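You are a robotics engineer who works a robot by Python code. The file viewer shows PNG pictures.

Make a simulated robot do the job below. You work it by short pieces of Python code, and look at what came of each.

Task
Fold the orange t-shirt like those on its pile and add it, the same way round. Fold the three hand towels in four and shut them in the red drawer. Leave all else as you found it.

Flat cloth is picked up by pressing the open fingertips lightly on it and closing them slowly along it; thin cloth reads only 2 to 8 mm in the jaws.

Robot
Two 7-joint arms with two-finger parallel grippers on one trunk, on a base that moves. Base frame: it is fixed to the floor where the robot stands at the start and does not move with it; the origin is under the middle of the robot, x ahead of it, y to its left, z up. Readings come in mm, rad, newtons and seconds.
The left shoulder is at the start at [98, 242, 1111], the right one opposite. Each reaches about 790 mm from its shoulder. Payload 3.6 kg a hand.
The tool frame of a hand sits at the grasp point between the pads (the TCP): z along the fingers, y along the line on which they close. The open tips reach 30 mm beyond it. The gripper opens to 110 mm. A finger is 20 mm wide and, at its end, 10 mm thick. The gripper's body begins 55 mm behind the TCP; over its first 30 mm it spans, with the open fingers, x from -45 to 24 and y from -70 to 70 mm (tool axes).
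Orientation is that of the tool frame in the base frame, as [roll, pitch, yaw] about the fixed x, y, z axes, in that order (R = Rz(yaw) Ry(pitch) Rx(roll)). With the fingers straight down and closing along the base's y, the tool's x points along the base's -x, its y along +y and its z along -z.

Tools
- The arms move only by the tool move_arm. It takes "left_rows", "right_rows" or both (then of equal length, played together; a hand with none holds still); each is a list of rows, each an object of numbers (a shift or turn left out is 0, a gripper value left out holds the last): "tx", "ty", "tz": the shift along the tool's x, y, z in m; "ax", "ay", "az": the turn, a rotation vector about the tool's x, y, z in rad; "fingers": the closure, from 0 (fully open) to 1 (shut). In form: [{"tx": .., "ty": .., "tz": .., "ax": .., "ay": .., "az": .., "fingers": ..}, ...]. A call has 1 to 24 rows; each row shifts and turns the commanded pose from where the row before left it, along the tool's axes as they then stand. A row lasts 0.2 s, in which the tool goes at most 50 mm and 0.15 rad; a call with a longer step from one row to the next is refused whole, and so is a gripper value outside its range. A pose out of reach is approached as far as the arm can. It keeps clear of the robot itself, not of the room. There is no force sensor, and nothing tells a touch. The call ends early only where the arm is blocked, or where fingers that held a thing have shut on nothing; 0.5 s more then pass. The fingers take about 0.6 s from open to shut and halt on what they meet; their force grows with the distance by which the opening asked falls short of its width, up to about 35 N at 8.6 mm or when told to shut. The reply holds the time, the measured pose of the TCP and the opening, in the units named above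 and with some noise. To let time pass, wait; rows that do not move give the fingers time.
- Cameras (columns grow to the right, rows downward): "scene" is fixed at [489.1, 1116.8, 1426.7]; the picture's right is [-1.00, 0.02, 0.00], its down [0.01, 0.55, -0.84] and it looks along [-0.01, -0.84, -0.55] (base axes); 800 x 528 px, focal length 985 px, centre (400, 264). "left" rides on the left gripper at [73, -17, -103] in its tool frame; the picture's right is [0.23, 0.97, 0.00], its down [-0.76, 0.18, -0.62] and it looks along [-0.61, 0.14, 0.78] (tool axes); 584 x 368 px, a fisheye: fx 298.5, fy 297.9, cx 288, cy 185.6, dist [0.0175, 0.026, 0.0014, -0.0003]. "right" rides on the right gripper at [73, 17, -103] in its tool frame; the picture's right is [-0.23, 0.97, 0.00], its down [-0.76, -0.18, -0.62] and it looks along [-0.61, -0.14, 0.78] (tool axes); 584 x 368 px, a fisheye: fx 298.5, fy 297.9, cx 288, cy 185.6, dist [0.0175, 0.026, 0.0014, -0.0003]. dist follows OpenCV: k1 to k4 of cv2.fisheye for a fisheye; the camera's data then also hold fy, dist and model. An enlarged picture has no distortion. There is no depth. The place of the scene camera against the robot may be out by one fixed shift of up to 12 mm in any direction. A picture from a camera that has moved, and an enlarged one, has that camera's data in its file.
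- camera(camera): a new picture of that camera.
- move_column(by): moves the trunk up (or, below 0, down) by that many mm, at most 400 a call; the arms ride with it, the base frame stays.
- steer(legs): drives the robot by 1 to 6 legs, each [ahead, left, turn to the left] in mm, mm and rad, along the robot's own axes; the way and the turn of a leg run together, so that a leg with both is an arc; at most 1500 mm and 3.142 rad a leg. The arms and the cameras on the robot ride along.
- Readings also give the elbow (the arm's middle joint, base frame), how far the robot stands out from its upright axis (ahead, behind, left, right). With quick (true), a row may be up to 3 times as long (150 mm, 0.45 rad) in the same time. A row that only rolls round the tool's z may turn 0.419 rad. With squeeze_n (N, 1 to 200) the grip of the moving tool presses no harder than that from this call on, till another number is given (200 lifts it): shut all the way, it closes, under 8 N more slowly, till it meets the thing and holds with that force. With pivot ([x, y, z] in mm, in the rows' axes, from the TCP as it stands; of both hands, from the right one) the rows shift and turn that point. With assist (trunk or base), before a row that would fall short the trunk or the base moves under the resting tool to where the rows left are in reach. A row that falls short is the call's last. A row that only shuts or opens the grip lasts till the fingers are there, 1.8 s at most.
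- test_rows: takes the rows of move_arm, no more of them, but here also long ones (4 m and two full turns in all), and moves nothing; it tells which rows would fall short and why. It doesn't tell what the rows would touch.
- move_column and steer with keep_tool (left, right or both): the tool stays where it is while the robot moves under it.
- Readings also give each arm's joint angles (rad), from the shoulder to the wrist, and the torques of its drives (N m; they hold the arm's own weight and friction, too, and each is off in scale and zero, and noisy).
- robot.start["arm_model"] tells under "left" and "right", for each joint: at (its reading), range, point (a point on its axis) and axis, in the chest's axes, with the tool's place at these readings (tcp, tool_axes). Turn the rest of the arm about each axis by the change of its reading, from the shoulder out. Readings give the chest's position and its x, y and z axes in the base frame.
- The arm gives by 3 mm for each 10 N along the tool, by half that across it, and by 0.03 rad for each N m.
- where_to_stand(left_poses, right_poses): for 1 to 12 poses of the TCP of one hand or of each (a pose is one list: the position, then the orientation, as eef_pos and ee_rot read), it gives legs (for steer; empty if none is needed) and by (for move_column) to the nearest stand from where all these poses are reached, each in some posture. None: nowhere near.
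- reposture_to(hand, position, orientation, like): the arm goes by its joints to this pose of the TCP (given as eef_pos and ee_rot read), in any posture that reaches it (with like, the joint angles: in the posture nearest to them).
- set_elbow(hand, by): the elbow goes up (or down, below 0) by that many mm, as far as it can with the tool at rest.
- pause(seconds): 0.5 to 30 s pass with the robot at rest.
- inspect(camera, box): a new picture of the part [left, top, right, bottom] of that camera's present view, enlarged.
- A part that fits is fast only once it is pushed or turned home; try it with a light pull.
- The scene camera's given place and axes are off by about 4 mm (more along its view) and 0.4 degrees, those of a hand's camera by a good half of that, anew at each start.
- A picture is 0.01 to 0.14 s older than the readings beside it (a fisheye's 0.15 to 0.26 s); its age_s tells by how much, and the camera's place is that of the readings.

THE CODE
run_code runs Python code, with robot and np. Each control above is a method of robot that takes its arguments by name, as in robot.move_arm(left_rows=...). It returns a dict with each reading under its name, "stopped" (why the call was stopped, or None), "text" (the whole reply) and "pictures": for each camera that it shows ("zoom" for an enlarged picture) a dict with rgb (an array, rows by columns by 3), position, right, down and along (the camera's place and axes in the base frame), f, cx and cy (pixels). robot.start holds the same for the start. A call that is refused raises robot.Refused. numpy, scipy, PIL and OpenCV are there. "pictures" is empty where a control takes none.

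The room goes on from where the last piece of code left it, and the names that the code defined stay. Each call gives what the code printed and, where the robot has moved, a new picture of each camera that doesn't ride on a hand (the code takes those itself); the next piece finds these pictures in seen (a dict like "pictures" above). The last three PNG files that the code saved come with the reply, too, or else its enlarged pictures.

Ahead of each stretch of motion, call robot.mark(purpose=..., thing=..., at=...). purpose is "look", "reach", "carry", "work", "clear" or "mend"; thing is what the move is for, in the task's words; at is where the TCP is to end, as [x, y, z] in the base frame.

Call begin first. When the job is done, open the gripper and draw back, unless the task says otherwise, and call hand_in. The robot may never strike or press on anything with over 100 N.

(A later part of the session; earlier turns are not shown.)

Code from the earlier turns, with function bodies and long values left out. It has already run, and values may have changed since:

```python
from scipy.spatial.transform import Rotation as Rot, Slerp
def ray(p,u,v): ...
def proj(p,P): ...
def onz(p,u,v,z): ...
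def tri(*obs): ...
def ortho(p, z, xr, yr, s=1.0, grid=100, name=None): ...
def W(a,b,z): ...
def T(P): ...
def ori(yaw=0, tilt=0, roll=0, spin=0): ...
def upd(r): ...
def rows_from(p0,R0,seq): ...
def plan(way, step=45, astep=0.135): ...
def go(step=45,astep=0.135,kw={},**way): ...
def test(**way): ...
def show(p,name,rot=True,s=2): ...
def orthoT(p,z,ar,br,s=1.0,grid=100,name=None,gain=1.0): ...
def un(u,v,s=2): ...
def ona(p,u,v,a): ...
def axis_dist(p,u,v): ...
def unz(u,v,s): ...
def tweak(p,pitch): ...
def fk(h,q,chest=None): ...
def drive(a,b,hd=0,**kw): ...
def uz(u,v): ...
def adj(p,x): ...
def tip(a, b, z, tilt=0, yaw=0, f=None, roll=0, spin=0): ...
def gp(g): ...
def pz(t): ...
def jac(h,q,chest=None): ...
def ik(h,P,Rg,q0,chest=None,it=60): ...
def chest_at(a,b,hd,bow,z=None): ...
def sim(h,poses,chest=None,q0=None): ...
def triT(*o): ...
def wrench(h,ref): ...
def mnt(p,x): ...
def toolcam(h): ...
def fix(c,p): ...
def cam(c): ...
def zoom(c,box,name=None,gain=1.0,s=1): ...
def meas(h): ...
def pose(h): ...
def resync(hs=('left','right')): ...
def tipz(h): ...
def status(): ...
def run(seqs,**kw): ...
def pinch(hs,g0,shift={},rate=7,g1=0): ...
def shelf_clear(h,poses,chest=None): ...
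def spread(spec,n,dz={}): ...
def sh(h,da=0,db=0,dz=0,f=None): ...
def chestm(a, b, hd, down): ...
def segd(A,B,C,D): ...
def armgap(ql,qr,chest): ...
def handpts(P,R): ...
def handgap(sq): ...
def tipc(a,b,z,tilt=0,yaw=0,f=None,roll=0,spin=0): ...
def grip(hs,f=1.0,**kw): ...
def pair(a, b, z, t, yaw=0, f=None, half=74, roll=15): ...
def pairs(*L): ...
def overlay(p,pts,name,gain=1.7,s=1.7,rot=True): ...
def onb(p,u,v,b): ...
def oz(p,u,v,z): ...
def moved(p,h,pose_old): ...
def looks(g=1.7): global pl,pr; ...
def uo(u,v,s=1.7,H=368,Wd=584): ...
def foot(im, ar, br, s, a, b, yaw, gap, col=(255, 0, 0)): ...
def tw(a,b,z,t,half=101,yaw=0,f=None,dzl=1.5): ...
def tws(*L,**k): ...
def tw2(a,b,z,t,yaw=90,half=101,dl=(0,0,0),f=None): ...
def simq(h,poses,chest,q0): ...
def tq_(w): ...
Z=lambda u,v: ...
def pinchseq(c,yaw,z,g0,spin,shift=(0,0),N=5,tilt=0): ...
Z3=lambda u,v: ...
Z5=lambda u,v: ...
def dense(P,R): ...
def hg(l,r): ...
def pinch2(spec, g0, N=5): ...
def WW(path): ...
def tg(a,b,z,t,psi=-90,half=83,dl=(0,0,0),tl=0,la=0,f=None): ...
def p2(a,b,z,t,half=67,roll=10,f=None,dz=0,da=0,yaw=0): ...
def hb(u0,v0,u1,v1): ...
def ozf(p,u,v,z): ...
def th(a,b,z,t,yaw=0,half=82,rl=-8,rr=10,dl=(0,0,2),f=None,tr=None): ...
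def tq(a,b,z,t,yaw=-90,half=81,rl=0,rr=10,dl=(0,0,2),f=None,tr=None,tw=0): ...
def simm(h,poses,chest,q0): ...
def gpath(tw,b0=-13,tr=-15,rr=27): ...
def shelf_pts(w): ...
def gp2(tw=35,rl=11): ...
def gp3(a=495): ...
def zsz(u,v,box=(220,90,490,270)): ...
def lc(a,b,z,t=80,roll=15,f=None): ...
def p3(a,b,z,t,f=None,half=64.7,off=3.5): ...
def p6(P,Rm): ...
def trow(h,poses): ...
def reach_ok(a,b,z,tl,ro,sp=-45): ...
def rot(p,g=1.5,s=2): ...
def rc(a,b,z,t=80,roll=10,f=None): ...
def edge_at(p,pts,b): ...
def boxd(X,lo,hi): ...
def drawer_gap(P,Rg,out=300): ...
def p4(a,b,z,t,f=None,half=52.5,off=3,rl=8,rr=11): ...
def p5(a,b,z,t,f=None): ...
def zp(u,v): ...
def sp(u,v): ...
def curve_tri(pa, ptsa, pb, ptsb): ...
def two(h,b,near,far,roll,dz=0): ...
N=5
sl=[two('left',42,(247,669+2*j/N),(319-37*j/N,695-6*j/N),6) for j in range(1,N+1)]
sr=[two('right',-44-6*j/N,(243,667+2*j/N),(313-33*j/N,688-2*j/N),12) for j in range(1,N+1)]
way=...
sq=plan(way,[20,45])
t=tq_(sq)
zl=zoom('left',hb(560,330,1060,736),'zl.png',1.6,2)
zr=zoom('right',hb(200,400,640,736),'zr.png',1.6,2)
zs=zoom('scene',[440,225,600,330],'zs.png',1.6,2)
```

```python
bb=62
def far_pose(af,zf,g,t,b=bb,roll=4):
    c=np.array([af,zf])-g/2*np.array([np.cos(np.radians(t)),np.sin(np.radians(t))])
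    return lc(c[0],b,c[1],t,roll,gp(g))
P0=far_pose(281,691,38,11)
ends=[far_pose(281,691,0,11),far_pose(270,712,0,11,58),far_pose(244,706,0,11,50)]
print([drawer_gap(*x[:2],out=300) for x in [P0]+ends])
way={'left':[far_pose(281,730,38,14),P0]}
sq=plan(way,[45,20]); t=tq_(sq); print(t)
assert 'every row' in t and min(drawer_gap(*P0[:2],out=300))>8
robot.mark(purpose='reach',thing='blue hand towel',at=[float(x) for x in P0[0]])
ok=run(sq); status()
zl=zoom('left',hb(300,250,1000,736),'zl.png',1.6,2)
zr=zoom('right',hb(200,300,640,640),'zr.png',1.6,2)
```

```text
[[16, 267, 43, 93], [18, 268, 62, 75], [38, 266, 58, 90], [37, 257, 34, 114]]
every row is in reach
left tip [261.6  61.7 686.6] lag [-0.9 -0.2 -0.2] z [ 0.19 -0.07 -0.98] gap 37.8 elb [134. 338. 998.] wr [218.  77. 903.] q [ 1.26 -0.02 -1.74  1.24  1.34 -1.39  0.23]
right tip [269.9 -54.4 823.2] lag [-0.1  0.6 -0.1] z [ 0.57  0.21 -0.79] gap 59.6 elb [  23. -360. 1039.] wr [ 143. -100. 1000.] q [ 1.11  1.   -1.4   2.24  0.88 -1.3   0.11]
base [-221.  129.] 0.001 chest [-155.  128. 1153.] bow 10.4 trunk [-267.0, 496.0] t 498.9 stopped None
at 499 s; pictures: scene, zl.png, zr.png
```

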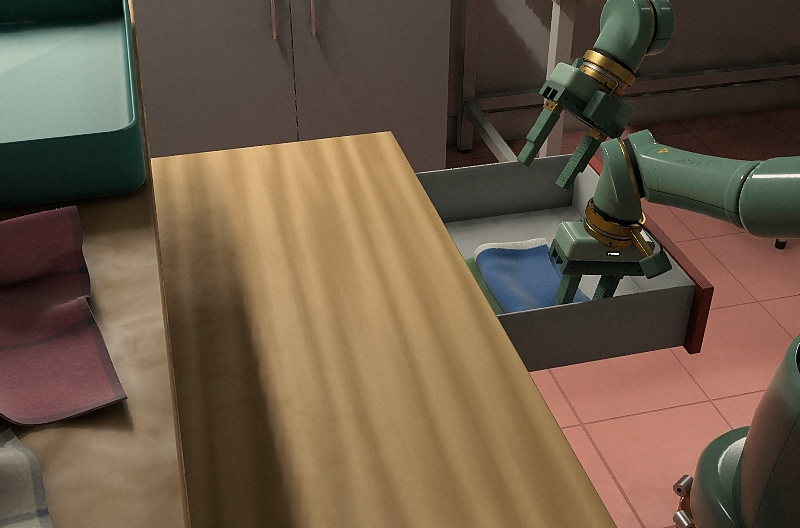

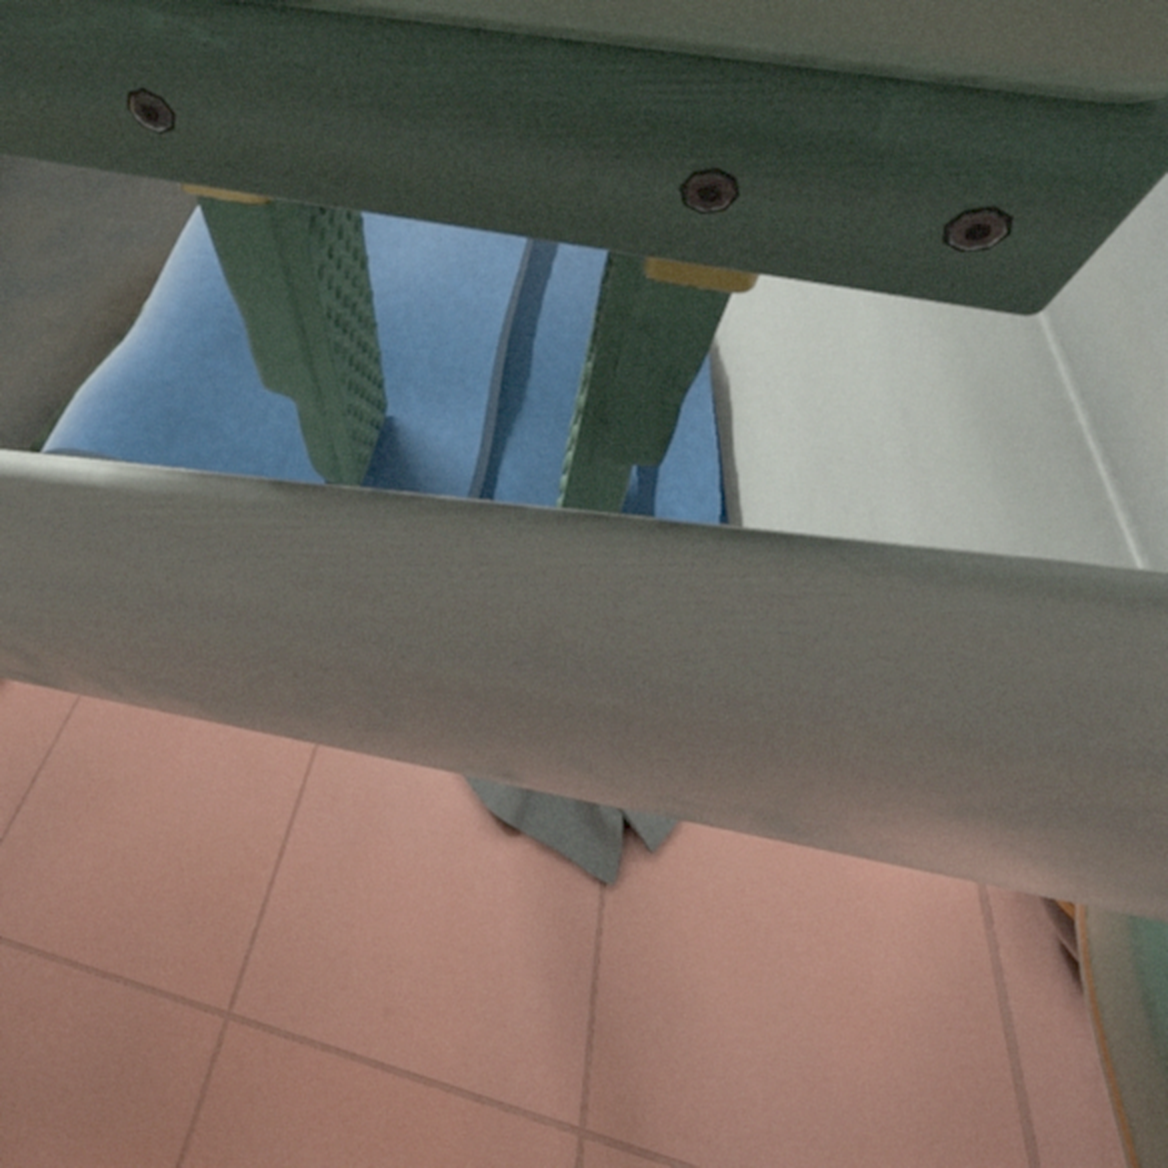

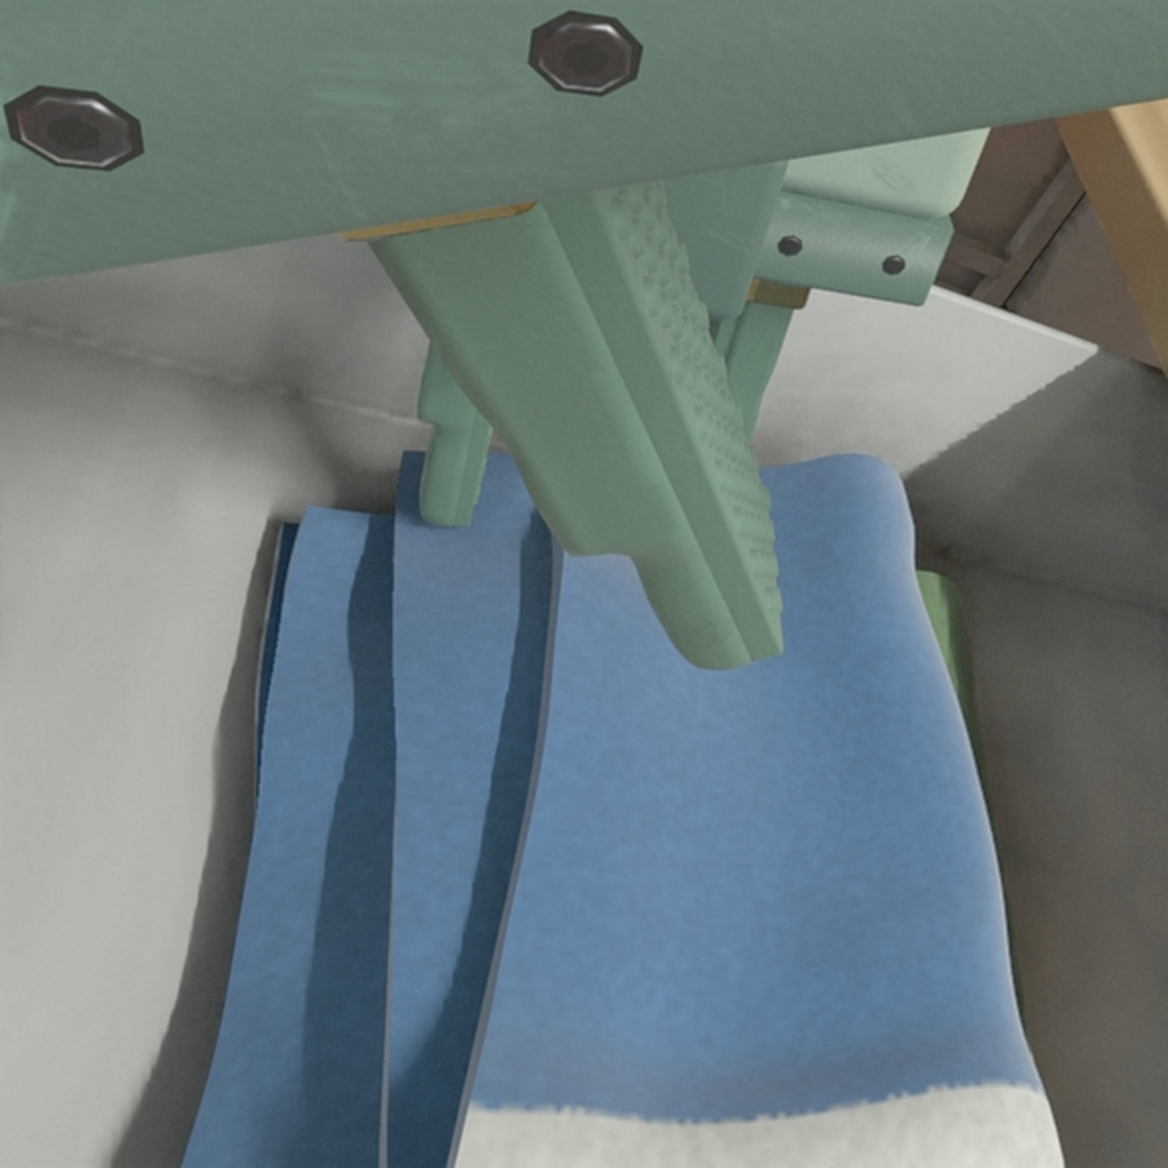

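```python
robot.mark(purpose='work',thing='blue hand towel',at=[float(x) for x in far_pose(281,684,0,11)[0]])
sl=[far_pose(282,685,38,11)]+[far_pose(282,685-j*0.3,38*(1-j/4),11) for j in range(1,5)]
ok=run({'left':sl}); grip(['left']); status()
zl=zoom('left',hb(300,250,900,650),'zl.png',1.6,2)
zs=zoom('scene',[480,225,640,330],'zs.png',1.6,2)
```

```text
left tip [281.   61.2 683.8] lag [-1.  -0.7  0.7] z [ 0.19 -0.07 -0.98] gap 9.0 elb [133. 328. 998.] wr [239.  77. 900.] q [ 1.25 -0.05 -1.71  1.13  1.36 -1.35  0.13]
right tip [269.6 -54.5 823.2] lag [-0.3  0.6 -0.1] z [ 0.57  0.21 -0.79] gap 59.6 elb [  23. -360. 1039.] wr [ 143. -100. 1000.] q [ 1.11  1.   -1.4   2.23  0.88 -1.3   0.11]
base [-220.  129.] 0.001 chest [-155.  128. 1153.] bow 10.3 trunk [-267.0, 496.0] t 500.7 stopped None
at 501 s; pictures: scene, zl.png, zs.png
```

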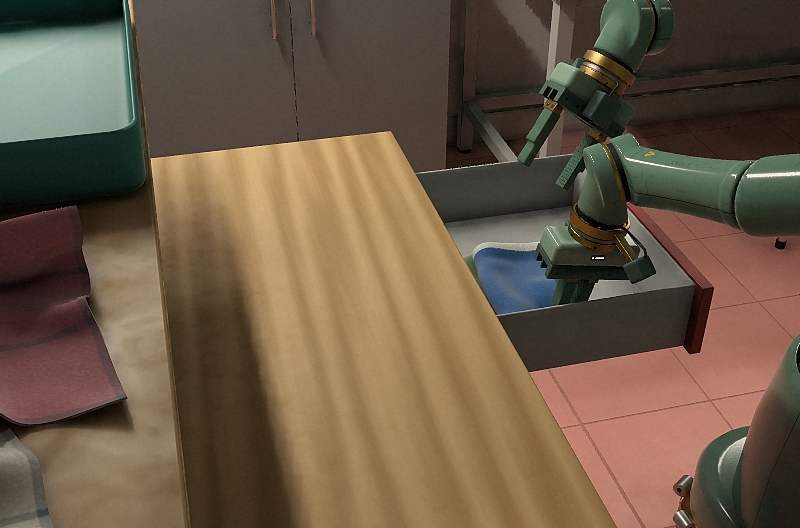

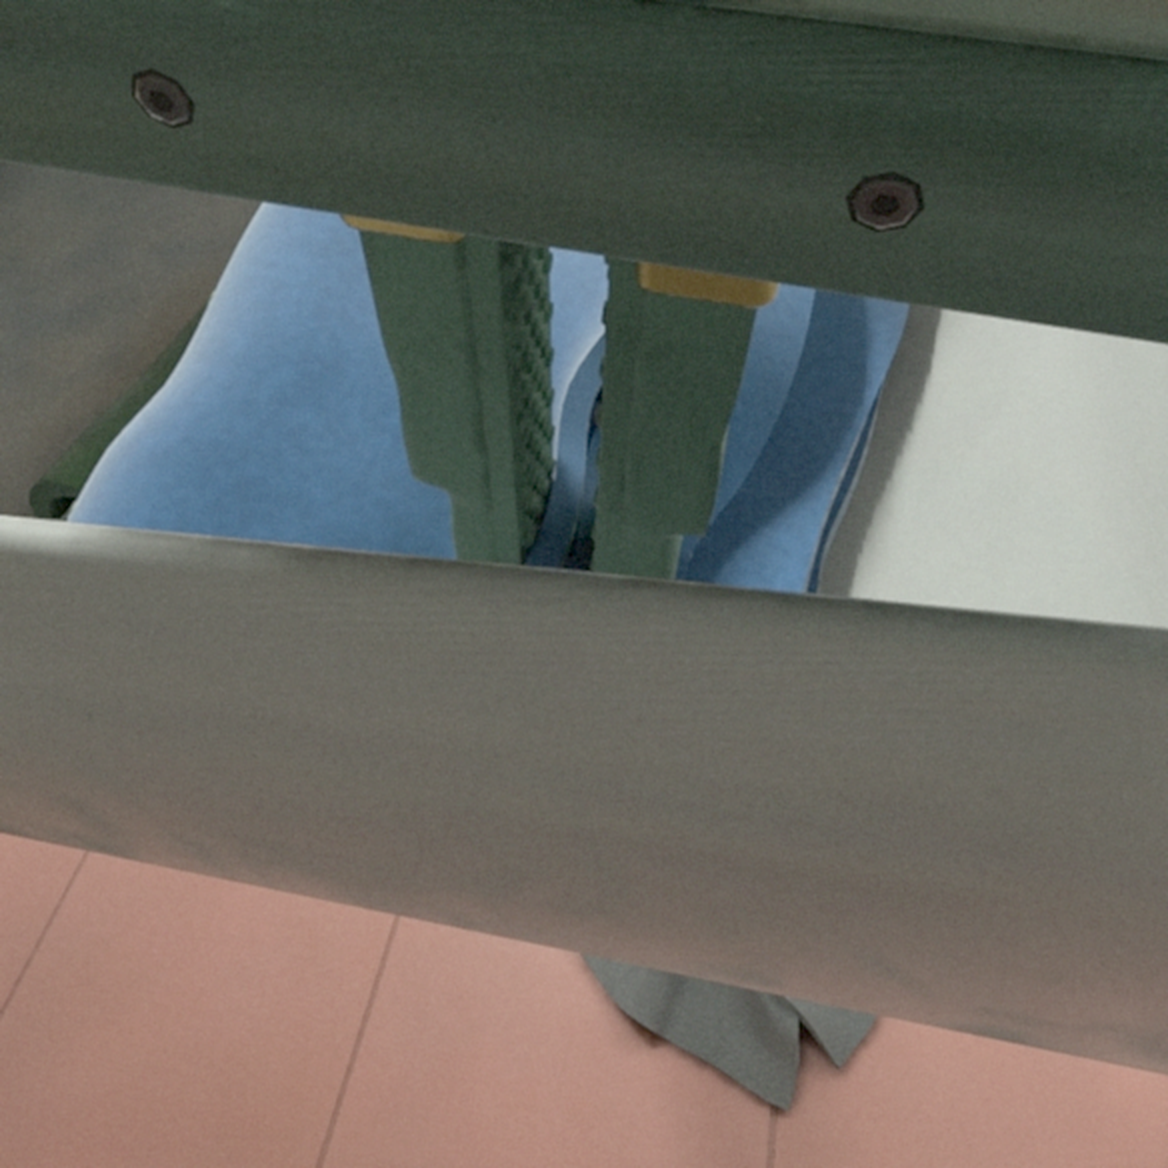

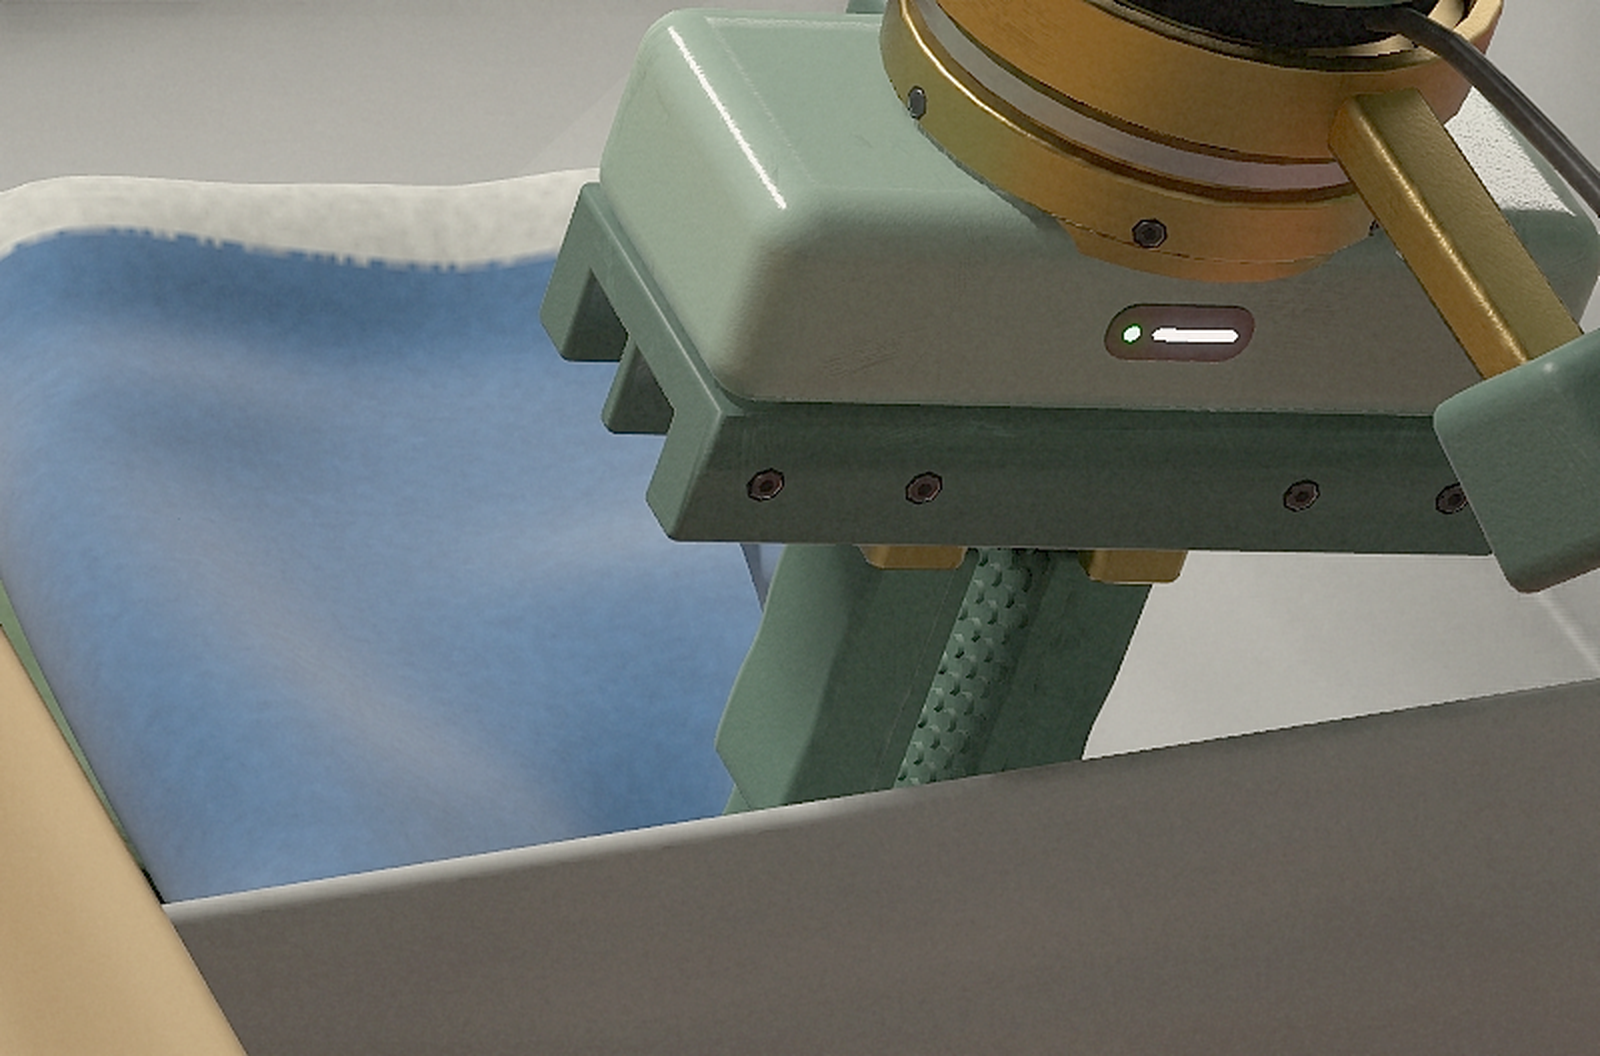

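```python
way={'left':[lc(277,61,706,11,4),lc(250,49,708,11,4)]}
robot.mark(purpose='work',thing='blue hand towel',at=[float(x) for x in way['left'][-1][0]])
ok=go(step=14,**way); status()
zl=zoom('left',hb(300,250,900,650),'zl.png',1.6,2)
zr=zoom('right',hb(200,400,640,736),'zr.png',1.6,2)
```

```text
left tip [249.7  48.5 706.7] lag [-0.2 -0.5 -0.6] z [ 0.19 -0.07 -0.98] gap 8.6 elb [ 140.  333. 1009.] wr [207.  63. 924.] q [ 1.3  -0.04 -1.75  1.3   1.39 -1.44  0.31]
right tip [269.9 -54.7 823. ] lag [-0.1  0.4 -0.2] z [ 0.57  0.21 -0.79] gap 59.6 elb [  23. -360. 1039.] wr [ 143. -100. 1000.] q [ 1.11  1.01 -1.4   2.24  0.88 -1.3   0.11]
base [-221.  129.] 0.001 chest [-155.  128. 1153.] bow 10.4 trunk [-267.0, 496.0] t 502.0 stopped None
at 502 s; pictures: scene, zl.png, zr.png
```

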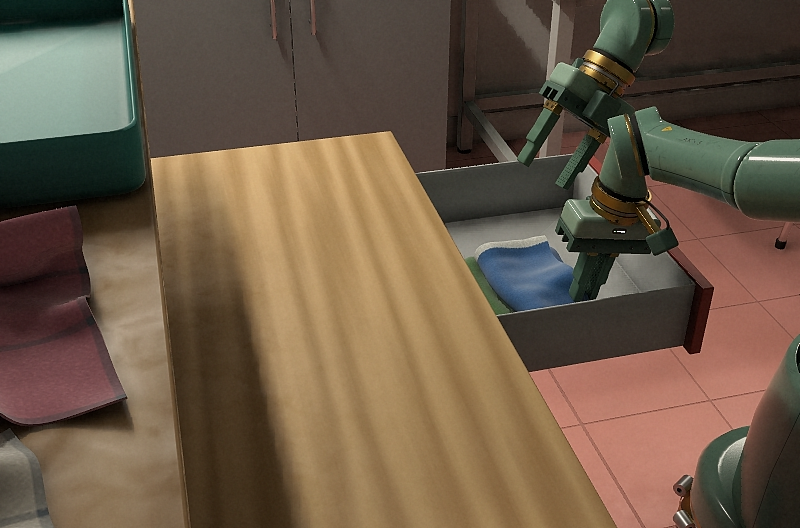

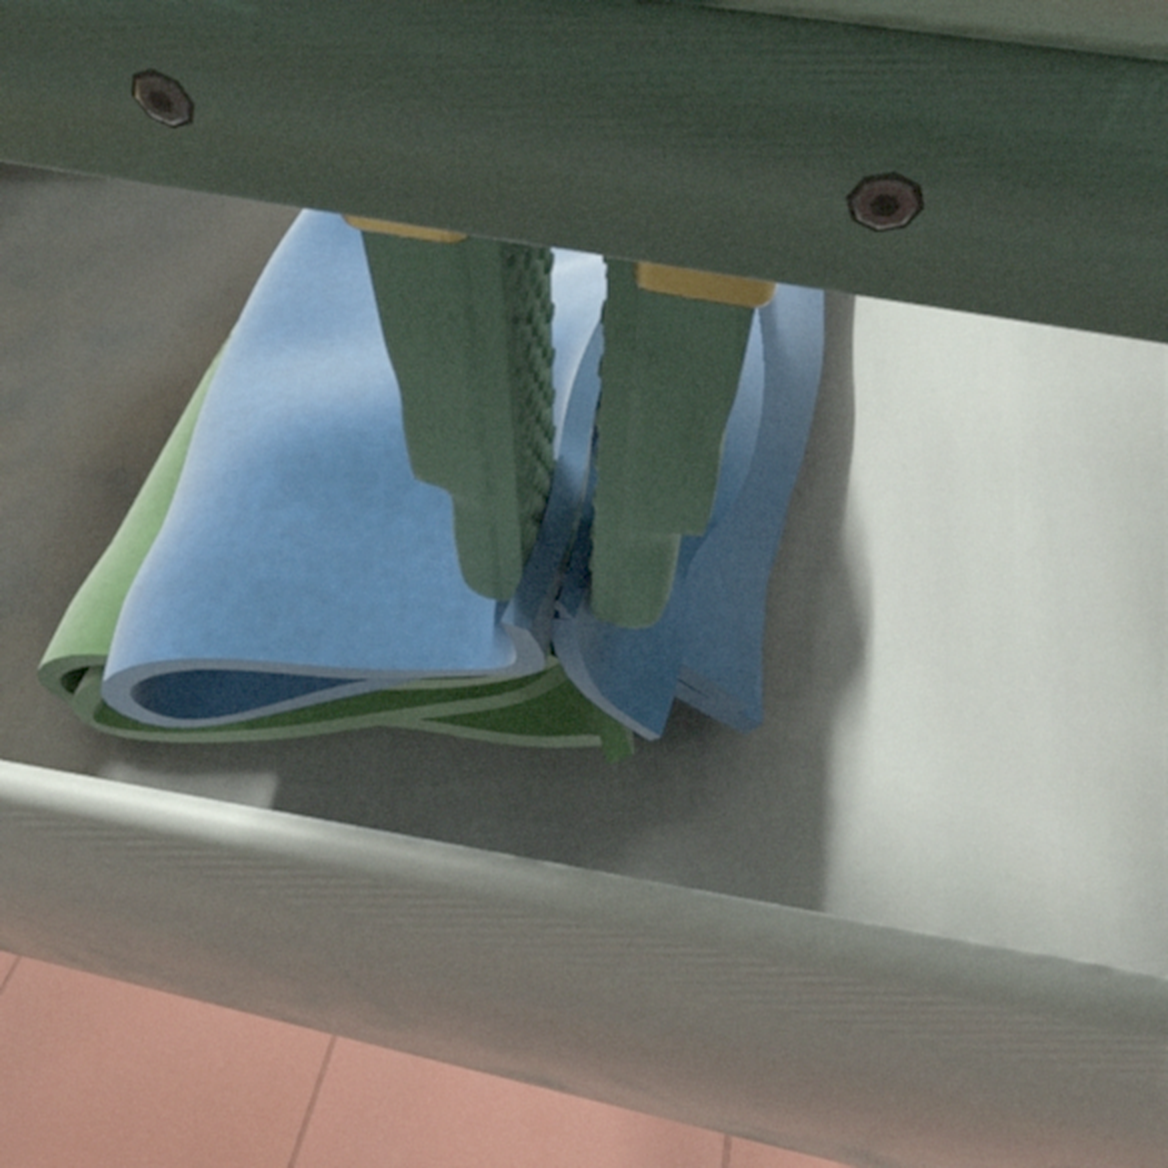

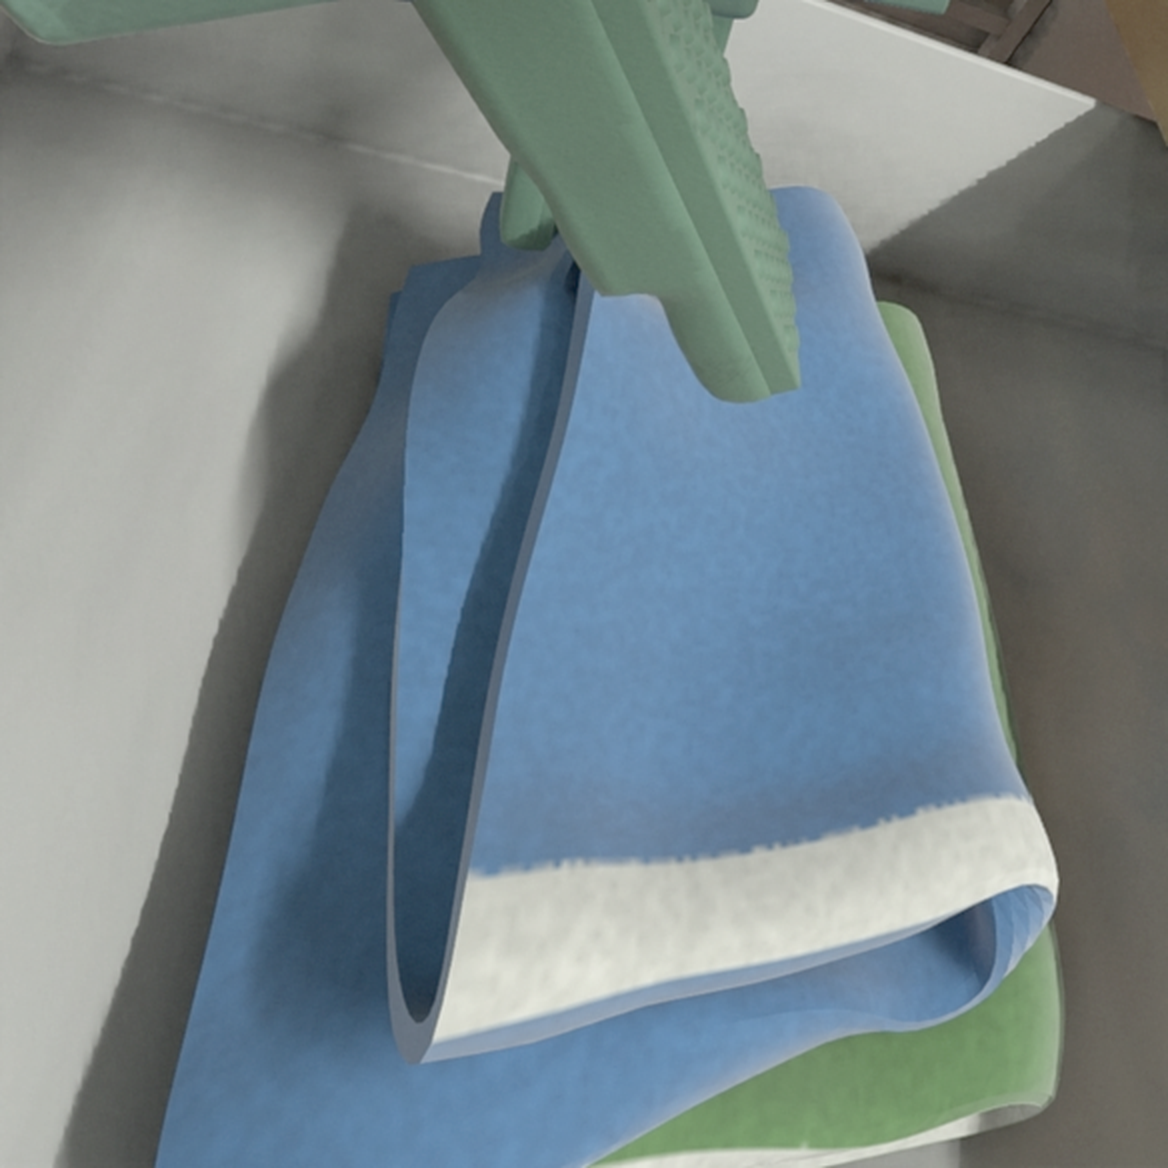

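```python
sl=[lc(243,47,702,10,4)]+[far_pose(248,702+j,9+9*j,9,47) for j in range(1,4)]+[far_pose(250,722,38,11,47)]
print([drawer_gap(*x[:2],out=300) for x in sl])
assert min(min(drawer_gap(*x[:2],out=300)) for x in sl)>8
robot.mark(purpose='clear',thing='blue hand towel',at=[float(x) for x in lc(262,50,825,34,6)[0]])
ok=run({'left':sl})
ok=go(left=[lc(262,50,825,34,6,gp(44))]); status()
zl=zoom('left',hb(520,330,1060,736),'zl.png',1.6,2)
zr=zoom('right',hb(200,420,640,736),'zr.png',1.6,2)
zs=zoom('scene',[440,225,600,330],'zs.png',1.6,2)
```

```text
[[38, 254, 32, 112], [38, 254, 31, 114], [39, 254, 28, 118], [39, 254, 26, 123], [49, 256, 38, 129]]
left tip [262.4  49.6 824.5] lag [ 0.4 -0.4  0.4] z [ 0.56 -0.1  -0.82] gap 43.7 elb [ 163.  356. 1062.] wr [ 140.   72. 1008.] q [ 1.49  0.04 -1.78  1.74  1.19 -1.72  0.77]
right tip [269.9 -54.7 822.8] lag [-0.1  0.4 -0.4] z [ 0.57  0.21 -0.79] gap 59.6 elb [  23. -360. 1039.] wr [ 143. -100. 1000.] q [ 1.11  1.01 -1.4   2.24  0.88 -1.3   0.11]
base [-221.  129.] 0.001 chest [-155.  128. 1153.] bow 10.4 trunk [-267.0, 496.0] t 504.7 stopped None
at 505 s; pictures: scene, zl.png, zr.png, zs.png
```

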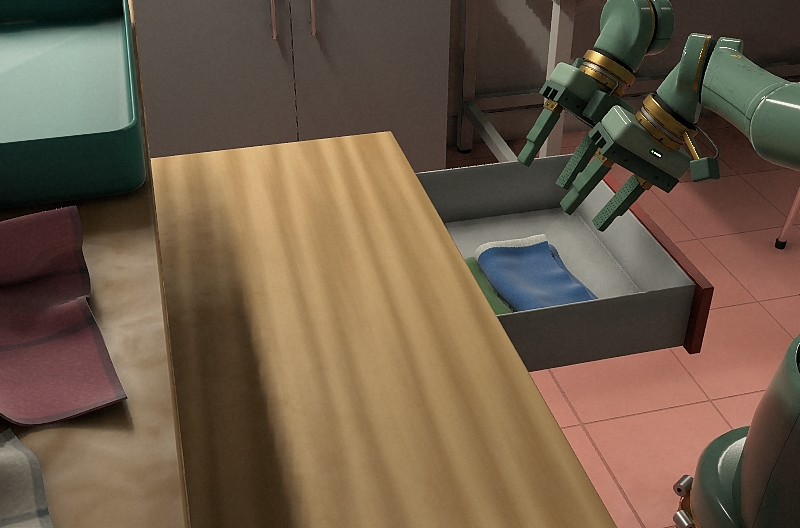

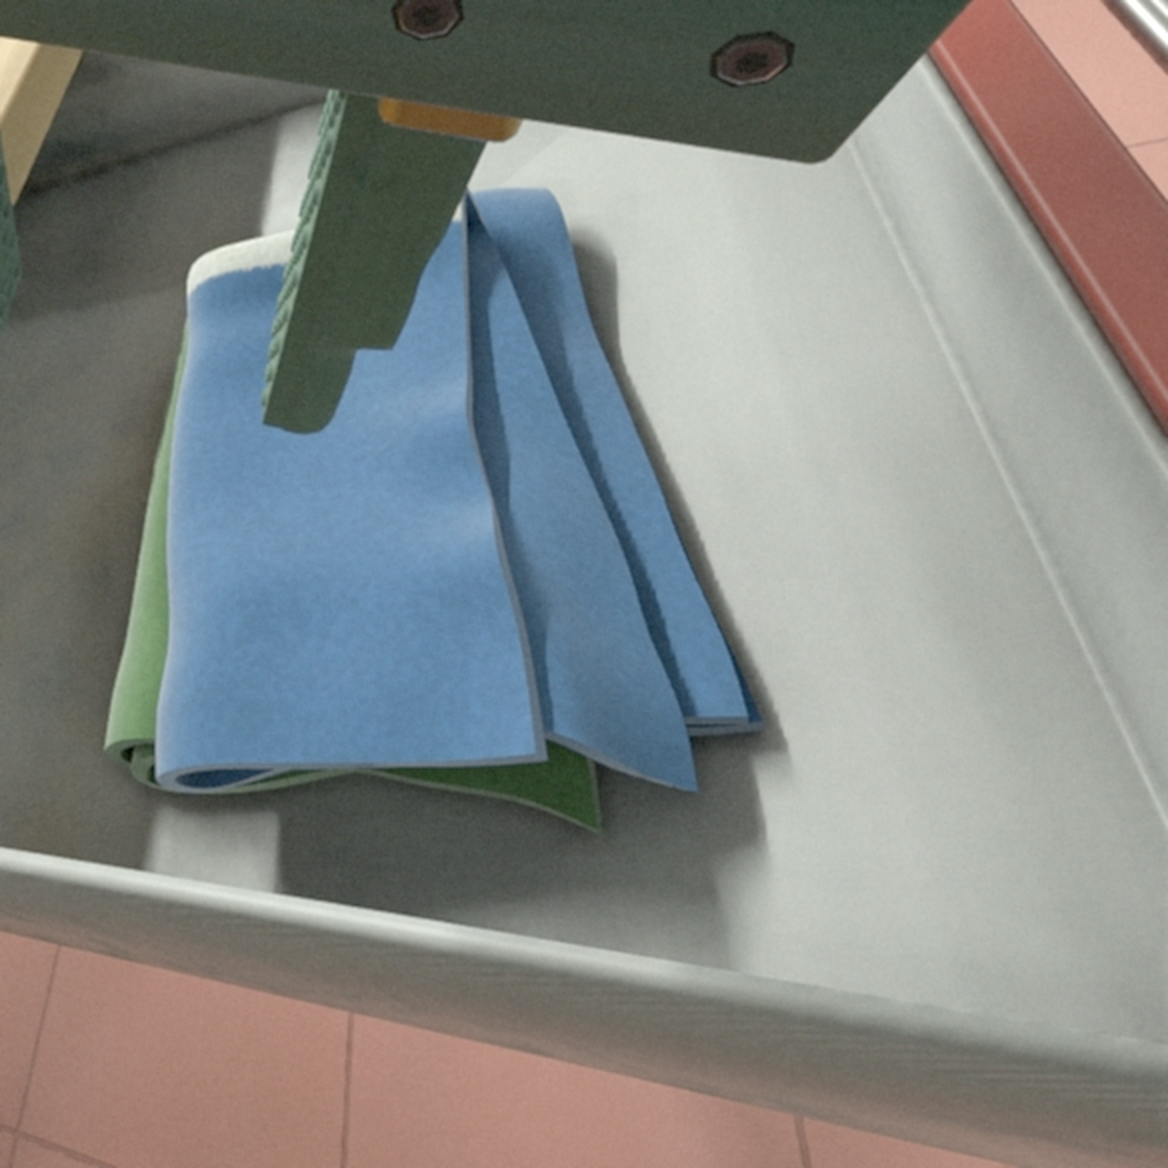

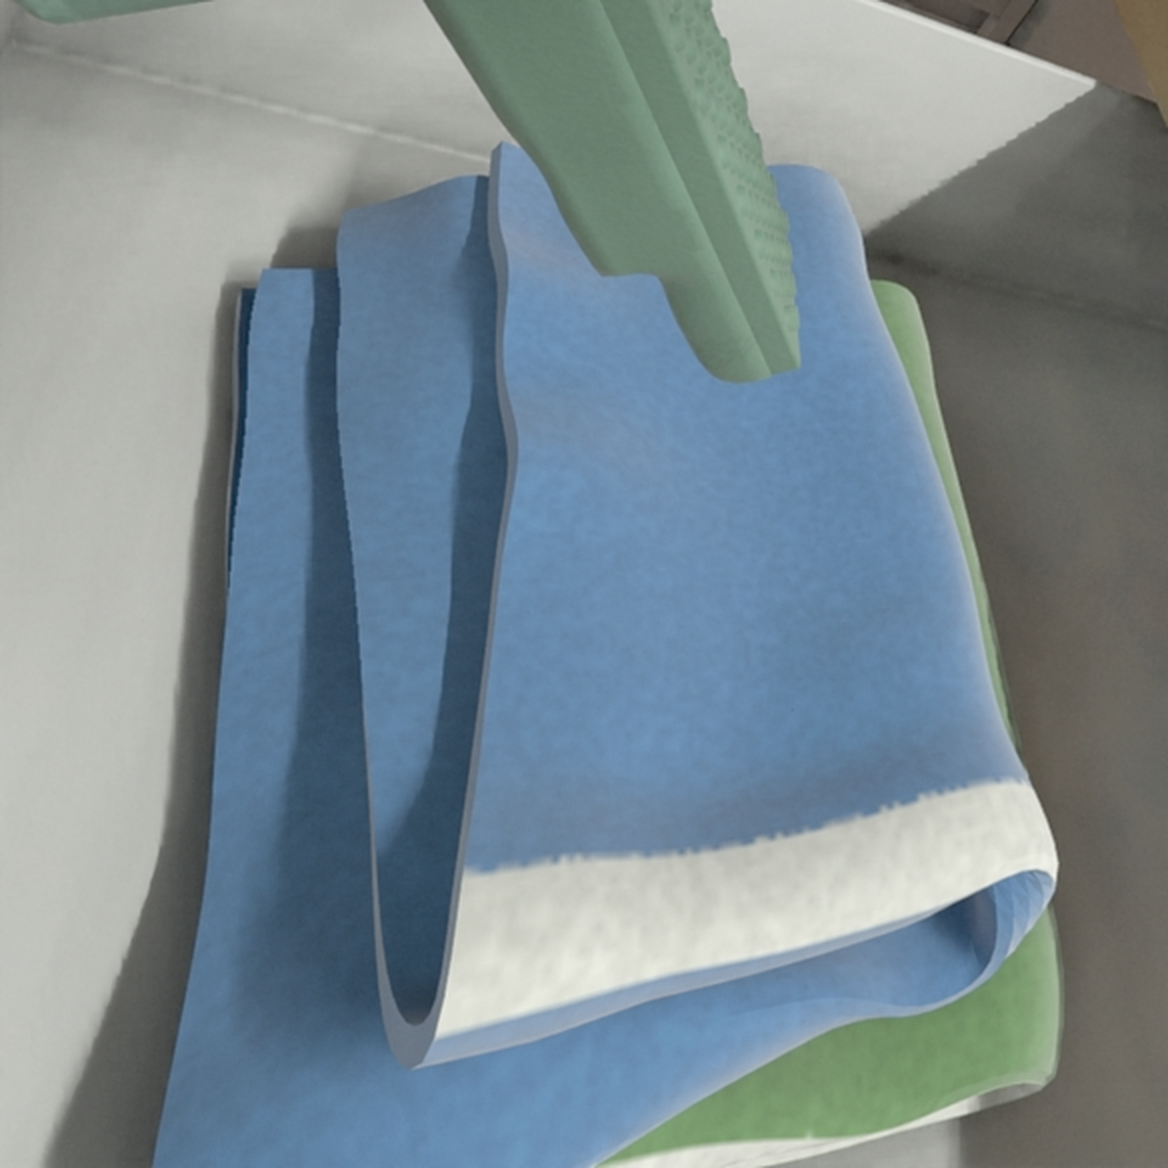

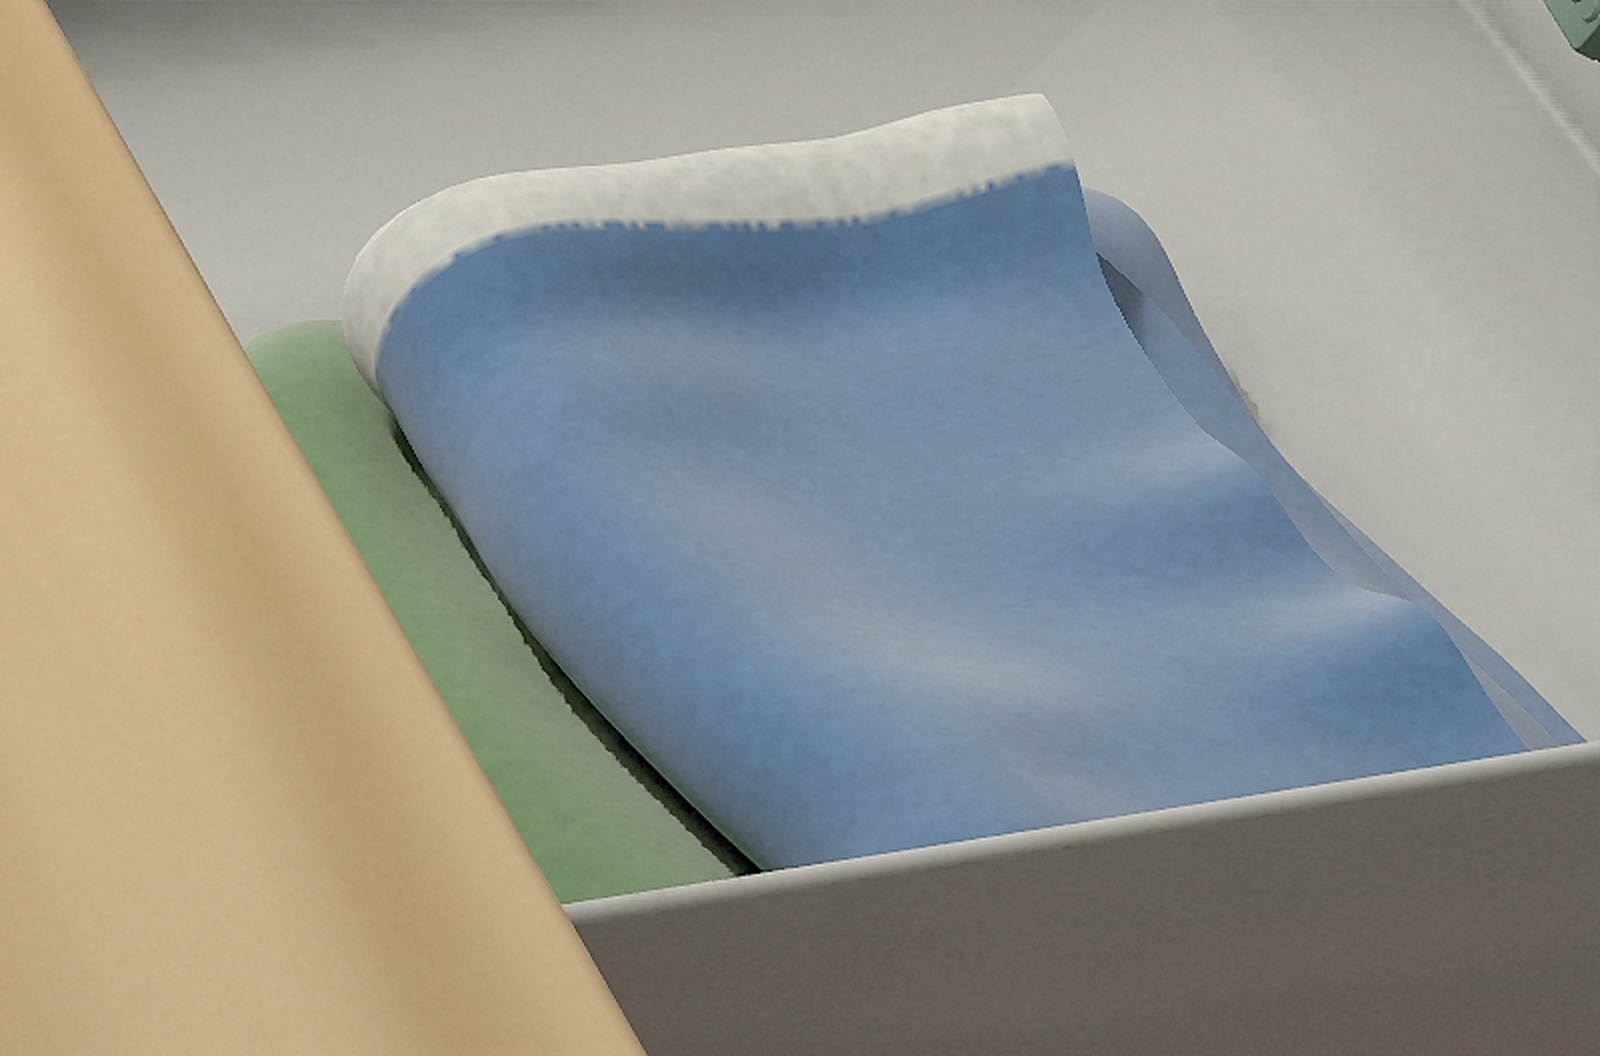

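```python
print('U corner',triT((zs,*sp(1043,95)),(zr,*zp(428,1060))))
print('top corner',triT((zl,*zp(537,754)),(zr,*zp(503,142))))
print('2nd corner',triT((zl,*zp(696,790)),(zr,*zp(346,211))))
print('third corner',triT((zl,*zp(748,718)),(zr,*zp(263,269))))
print('lowest corner',triT((zl,*zp(762,724)),(zr,*zp(241,289))))
print('fold corner',triT((zl,*zp(162,772)),(zr,*zp(825,170))))
print('green fold',triT((zl,*zp(108,742)),(zr,*zp(908,288))))
for h in ('left','right'):
  for z in (20,35,45,50,55,60,65,70,80):
    P,R,_=tipc(250,-100,z,0)
    try:
        r=robot.where_to_stand(**{h+'_poses':[list(map(float,P))+list(map(float,Rot.from_matrix(R).as_euler('xyz')))]})
        print(h,z,r['text'][:200].replace('\n',' | '))
    except Exception as e: print(h,z,'ERR',str(e)[:200])
```

```text
U corner (array([241.5, -99.3, 706.8]), [2.4, 2.4])
top corner (array([232.6,  69.9, 704.1]), [3.8, 3.8])
2nd corner (array([208.3,  65.7, 675.7]), [4.2, 4.2])
third corner (array([196.6,  49.4, 670.8]), [4.0, 4.0])
lowest corner (array([194.4,  48.3, 664.6]), [4.3, 4.3])
fold corner (array([312.6,  82.1, 713.3]), [6.1, 6.1])
green fold (array([347.8,  69.7, 690.4]), [5.7, 5.7])
left 20 legs: None | by: None
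left 35 legs: None | by: None
left 45 legs: None | by: None
left 50 legs: None | by: None
left 55 legs: None | by: None
left 60 legs: None | by: None
left 65 legs: None | by: None
left 70 legs: None | by: None
left 80 legs: None | by: None
right 20 legs: None | by: None
right 35 legs: None | by: None
right 45 legs: None | by: None
right 50 legs: None | by: None
right 55 legs: None | by: None
right 60 legs: None | by: None
right 65 legs: None | by: None
right 70 legs: None | by: None
right 80 legs: None | by: None
at 505 s; pictures: scene
```

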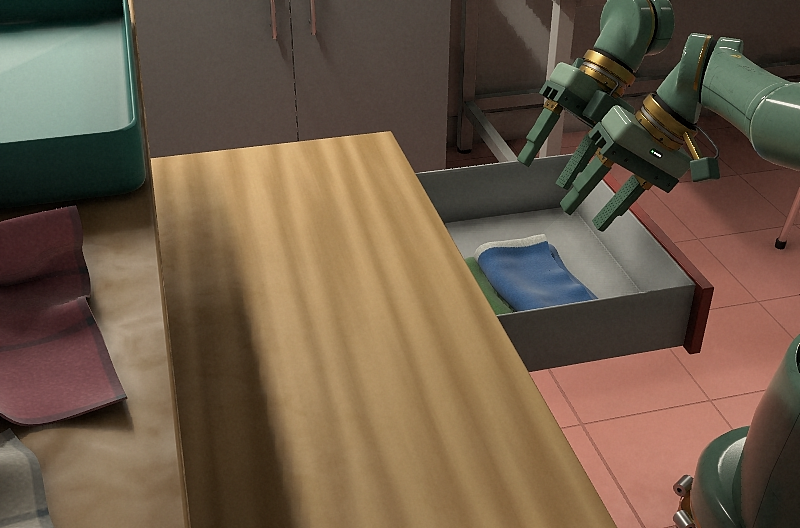

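```python
def wts(h,poses):
    r=robot.where_to_stand(**{h+'_poses':[list(map(float,P))+list(map(float,Rot.from_matrix(R).as_euler('xyz'))) for P,R,*_ in poses]})
    return r['text'][:200].replace('\n',' | ')
for tilt in (0,8,16):
  for z in (70,85,100,115,130,160):
    print(tilt,z,wts('right',[tipc(250,-100,z,tilt)]))
print(robot.start['arm_model']['right'])
print({k:v for k,v in robot.start.items() if k not in ('arm_model','pictures','text')})
```

```text
0 70 legs: None | by: None
0 85 legs: None | by: None
0 100 legs: None | by: None
0 115 legs: None | by: None
0 130 legs: None | by: None
0 160 legs: [[150.0, -450.0, 0.0], [0.0, 0.0, 1.571]] | by: -200.0
8 70 legs: None | by: None
8 85 legs: None | by: None
8 100 legs: None | by: None
8 115 legs: None | by: None
8 130 legs: None | by: None
8 160 legs: [[75.0, -225.0, 0.0], [0.0, 0.0, 1.047]] | by: -200.0
16 70 legs: None | by: None
16 85 legs: None | by: None
16 100 legs: None | by: None
16 115 legs: None | by: None
16 130 legs: None | by: None
16 160 legs: None | by: None
{'at': [2.25078, 0.08343, -1.67237, 1.93924, 2.47819, -1.63625, 2.27957], 'range': [[-1.15192, 2.96706], [-0.40143, 2.56563], [-2.56563, 2.56563], [0.03491, 2.51327], [-2.86234, 2.86234], [-2.86234, 2.86234], [-3.00197, 3.00197]], 'point': [[19.4, -173.9, 0.1], [19.4, -241.9, 0.1], [91.9, -249.7, 58.8], [264.8, -239.1, 195.0], [272.5, -142.9, 188.7], [241.3, 44.1, 139.6], [253.3, 43.6, 85.9]], 'axis': [[0.0, -1.0, -0.0002], [0.6291, 0.0002, -0.7773], [0.7746, -0.0834, 0.6269], [-0.6193, 0.1008, 0.7786], [-0.1594, 0.9549, -0.2504], [0.7528, 0.5578, -0.3496], [0.2178, -0.0089, -0.976]], 'slides': [False, False, False, False, False, False, False], 'tcp': [282.7, 42.4, -45.8], 'tool_axes': [[-0.976, 0.0021, -0.2178], [0.004, 1.0, -0.0083], [0.2178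, -0.0089, -0.976]]}
{'stopped': None, 'time_s': 0.0, 'left_eef_pos': [319.3, 346.5, 1019.6], 'left_ee_rot': [3.142, -0.005, 3.141], 'left_finger_gap': 110.0, 'left_joint angles': [1.189, 1.506, -0.522, 2.431, 2.822, -2.417, 1.881], 'left_joint torques': [6.08, 5.01, 5.53, -2.07, -0.02, 0.06, 0.02], 'left_elbow': [141.0, 551.9, 1111.9], 'right_eef_pos': [345.8, 42.8, 1007.8], 'right_ee_rot': [-3.133, -0.002, 3.14], 'right_finger_gap': 110.0, 'right_joint angles': [2.251, 0.084, -1.672, 1.939, 2.478, -1.635, 2.279], 'right_joint torques': [12.31, 3.77, 5.24, -0.35, 0.27, 0.15, 0.03], 'right_elbow': [381.0, -238.8, 1247.2], 'trunk travel left (down, up)': [-228.0, 535.0], 'robot x, y, heading': [0.9, -3.1, 0.002], 'stands out': [450.0, 270.0, 620.0, 300.0], 'chest position': [79.5, 0.3, 1115.1], 'chest axes': [[0.9756, 0.0, -0.2197], [0.0, 1.0, -0.0002], [0.2197, 0.0002, 0.9756]]}
at 505 s; pictures: scene
```

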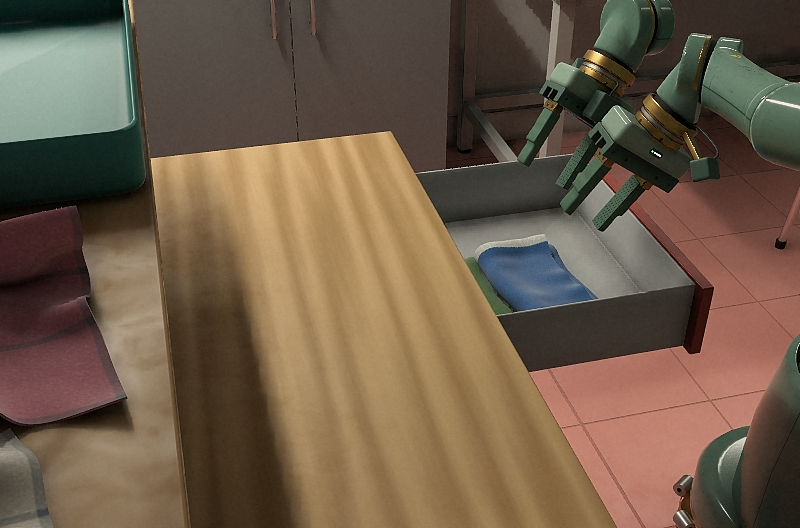

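```python
looks()
zs=zoom('scene',[0,0,260,240],'zs.png',1.5,2)
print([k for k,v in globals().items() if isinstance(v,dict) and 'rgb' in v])
```

```text
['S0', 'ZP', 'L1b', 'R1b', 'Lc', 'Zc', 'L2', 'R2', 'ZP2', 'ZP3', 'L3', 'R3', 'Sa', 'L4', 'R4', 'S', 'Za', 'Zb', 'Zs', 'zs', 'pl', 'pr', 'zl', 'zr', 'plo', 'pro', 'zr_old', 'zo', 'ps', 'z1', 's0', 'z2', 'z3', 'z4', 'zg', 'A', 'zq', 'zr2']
at 505 s; pictures: l.png, r.png, zs.png
```

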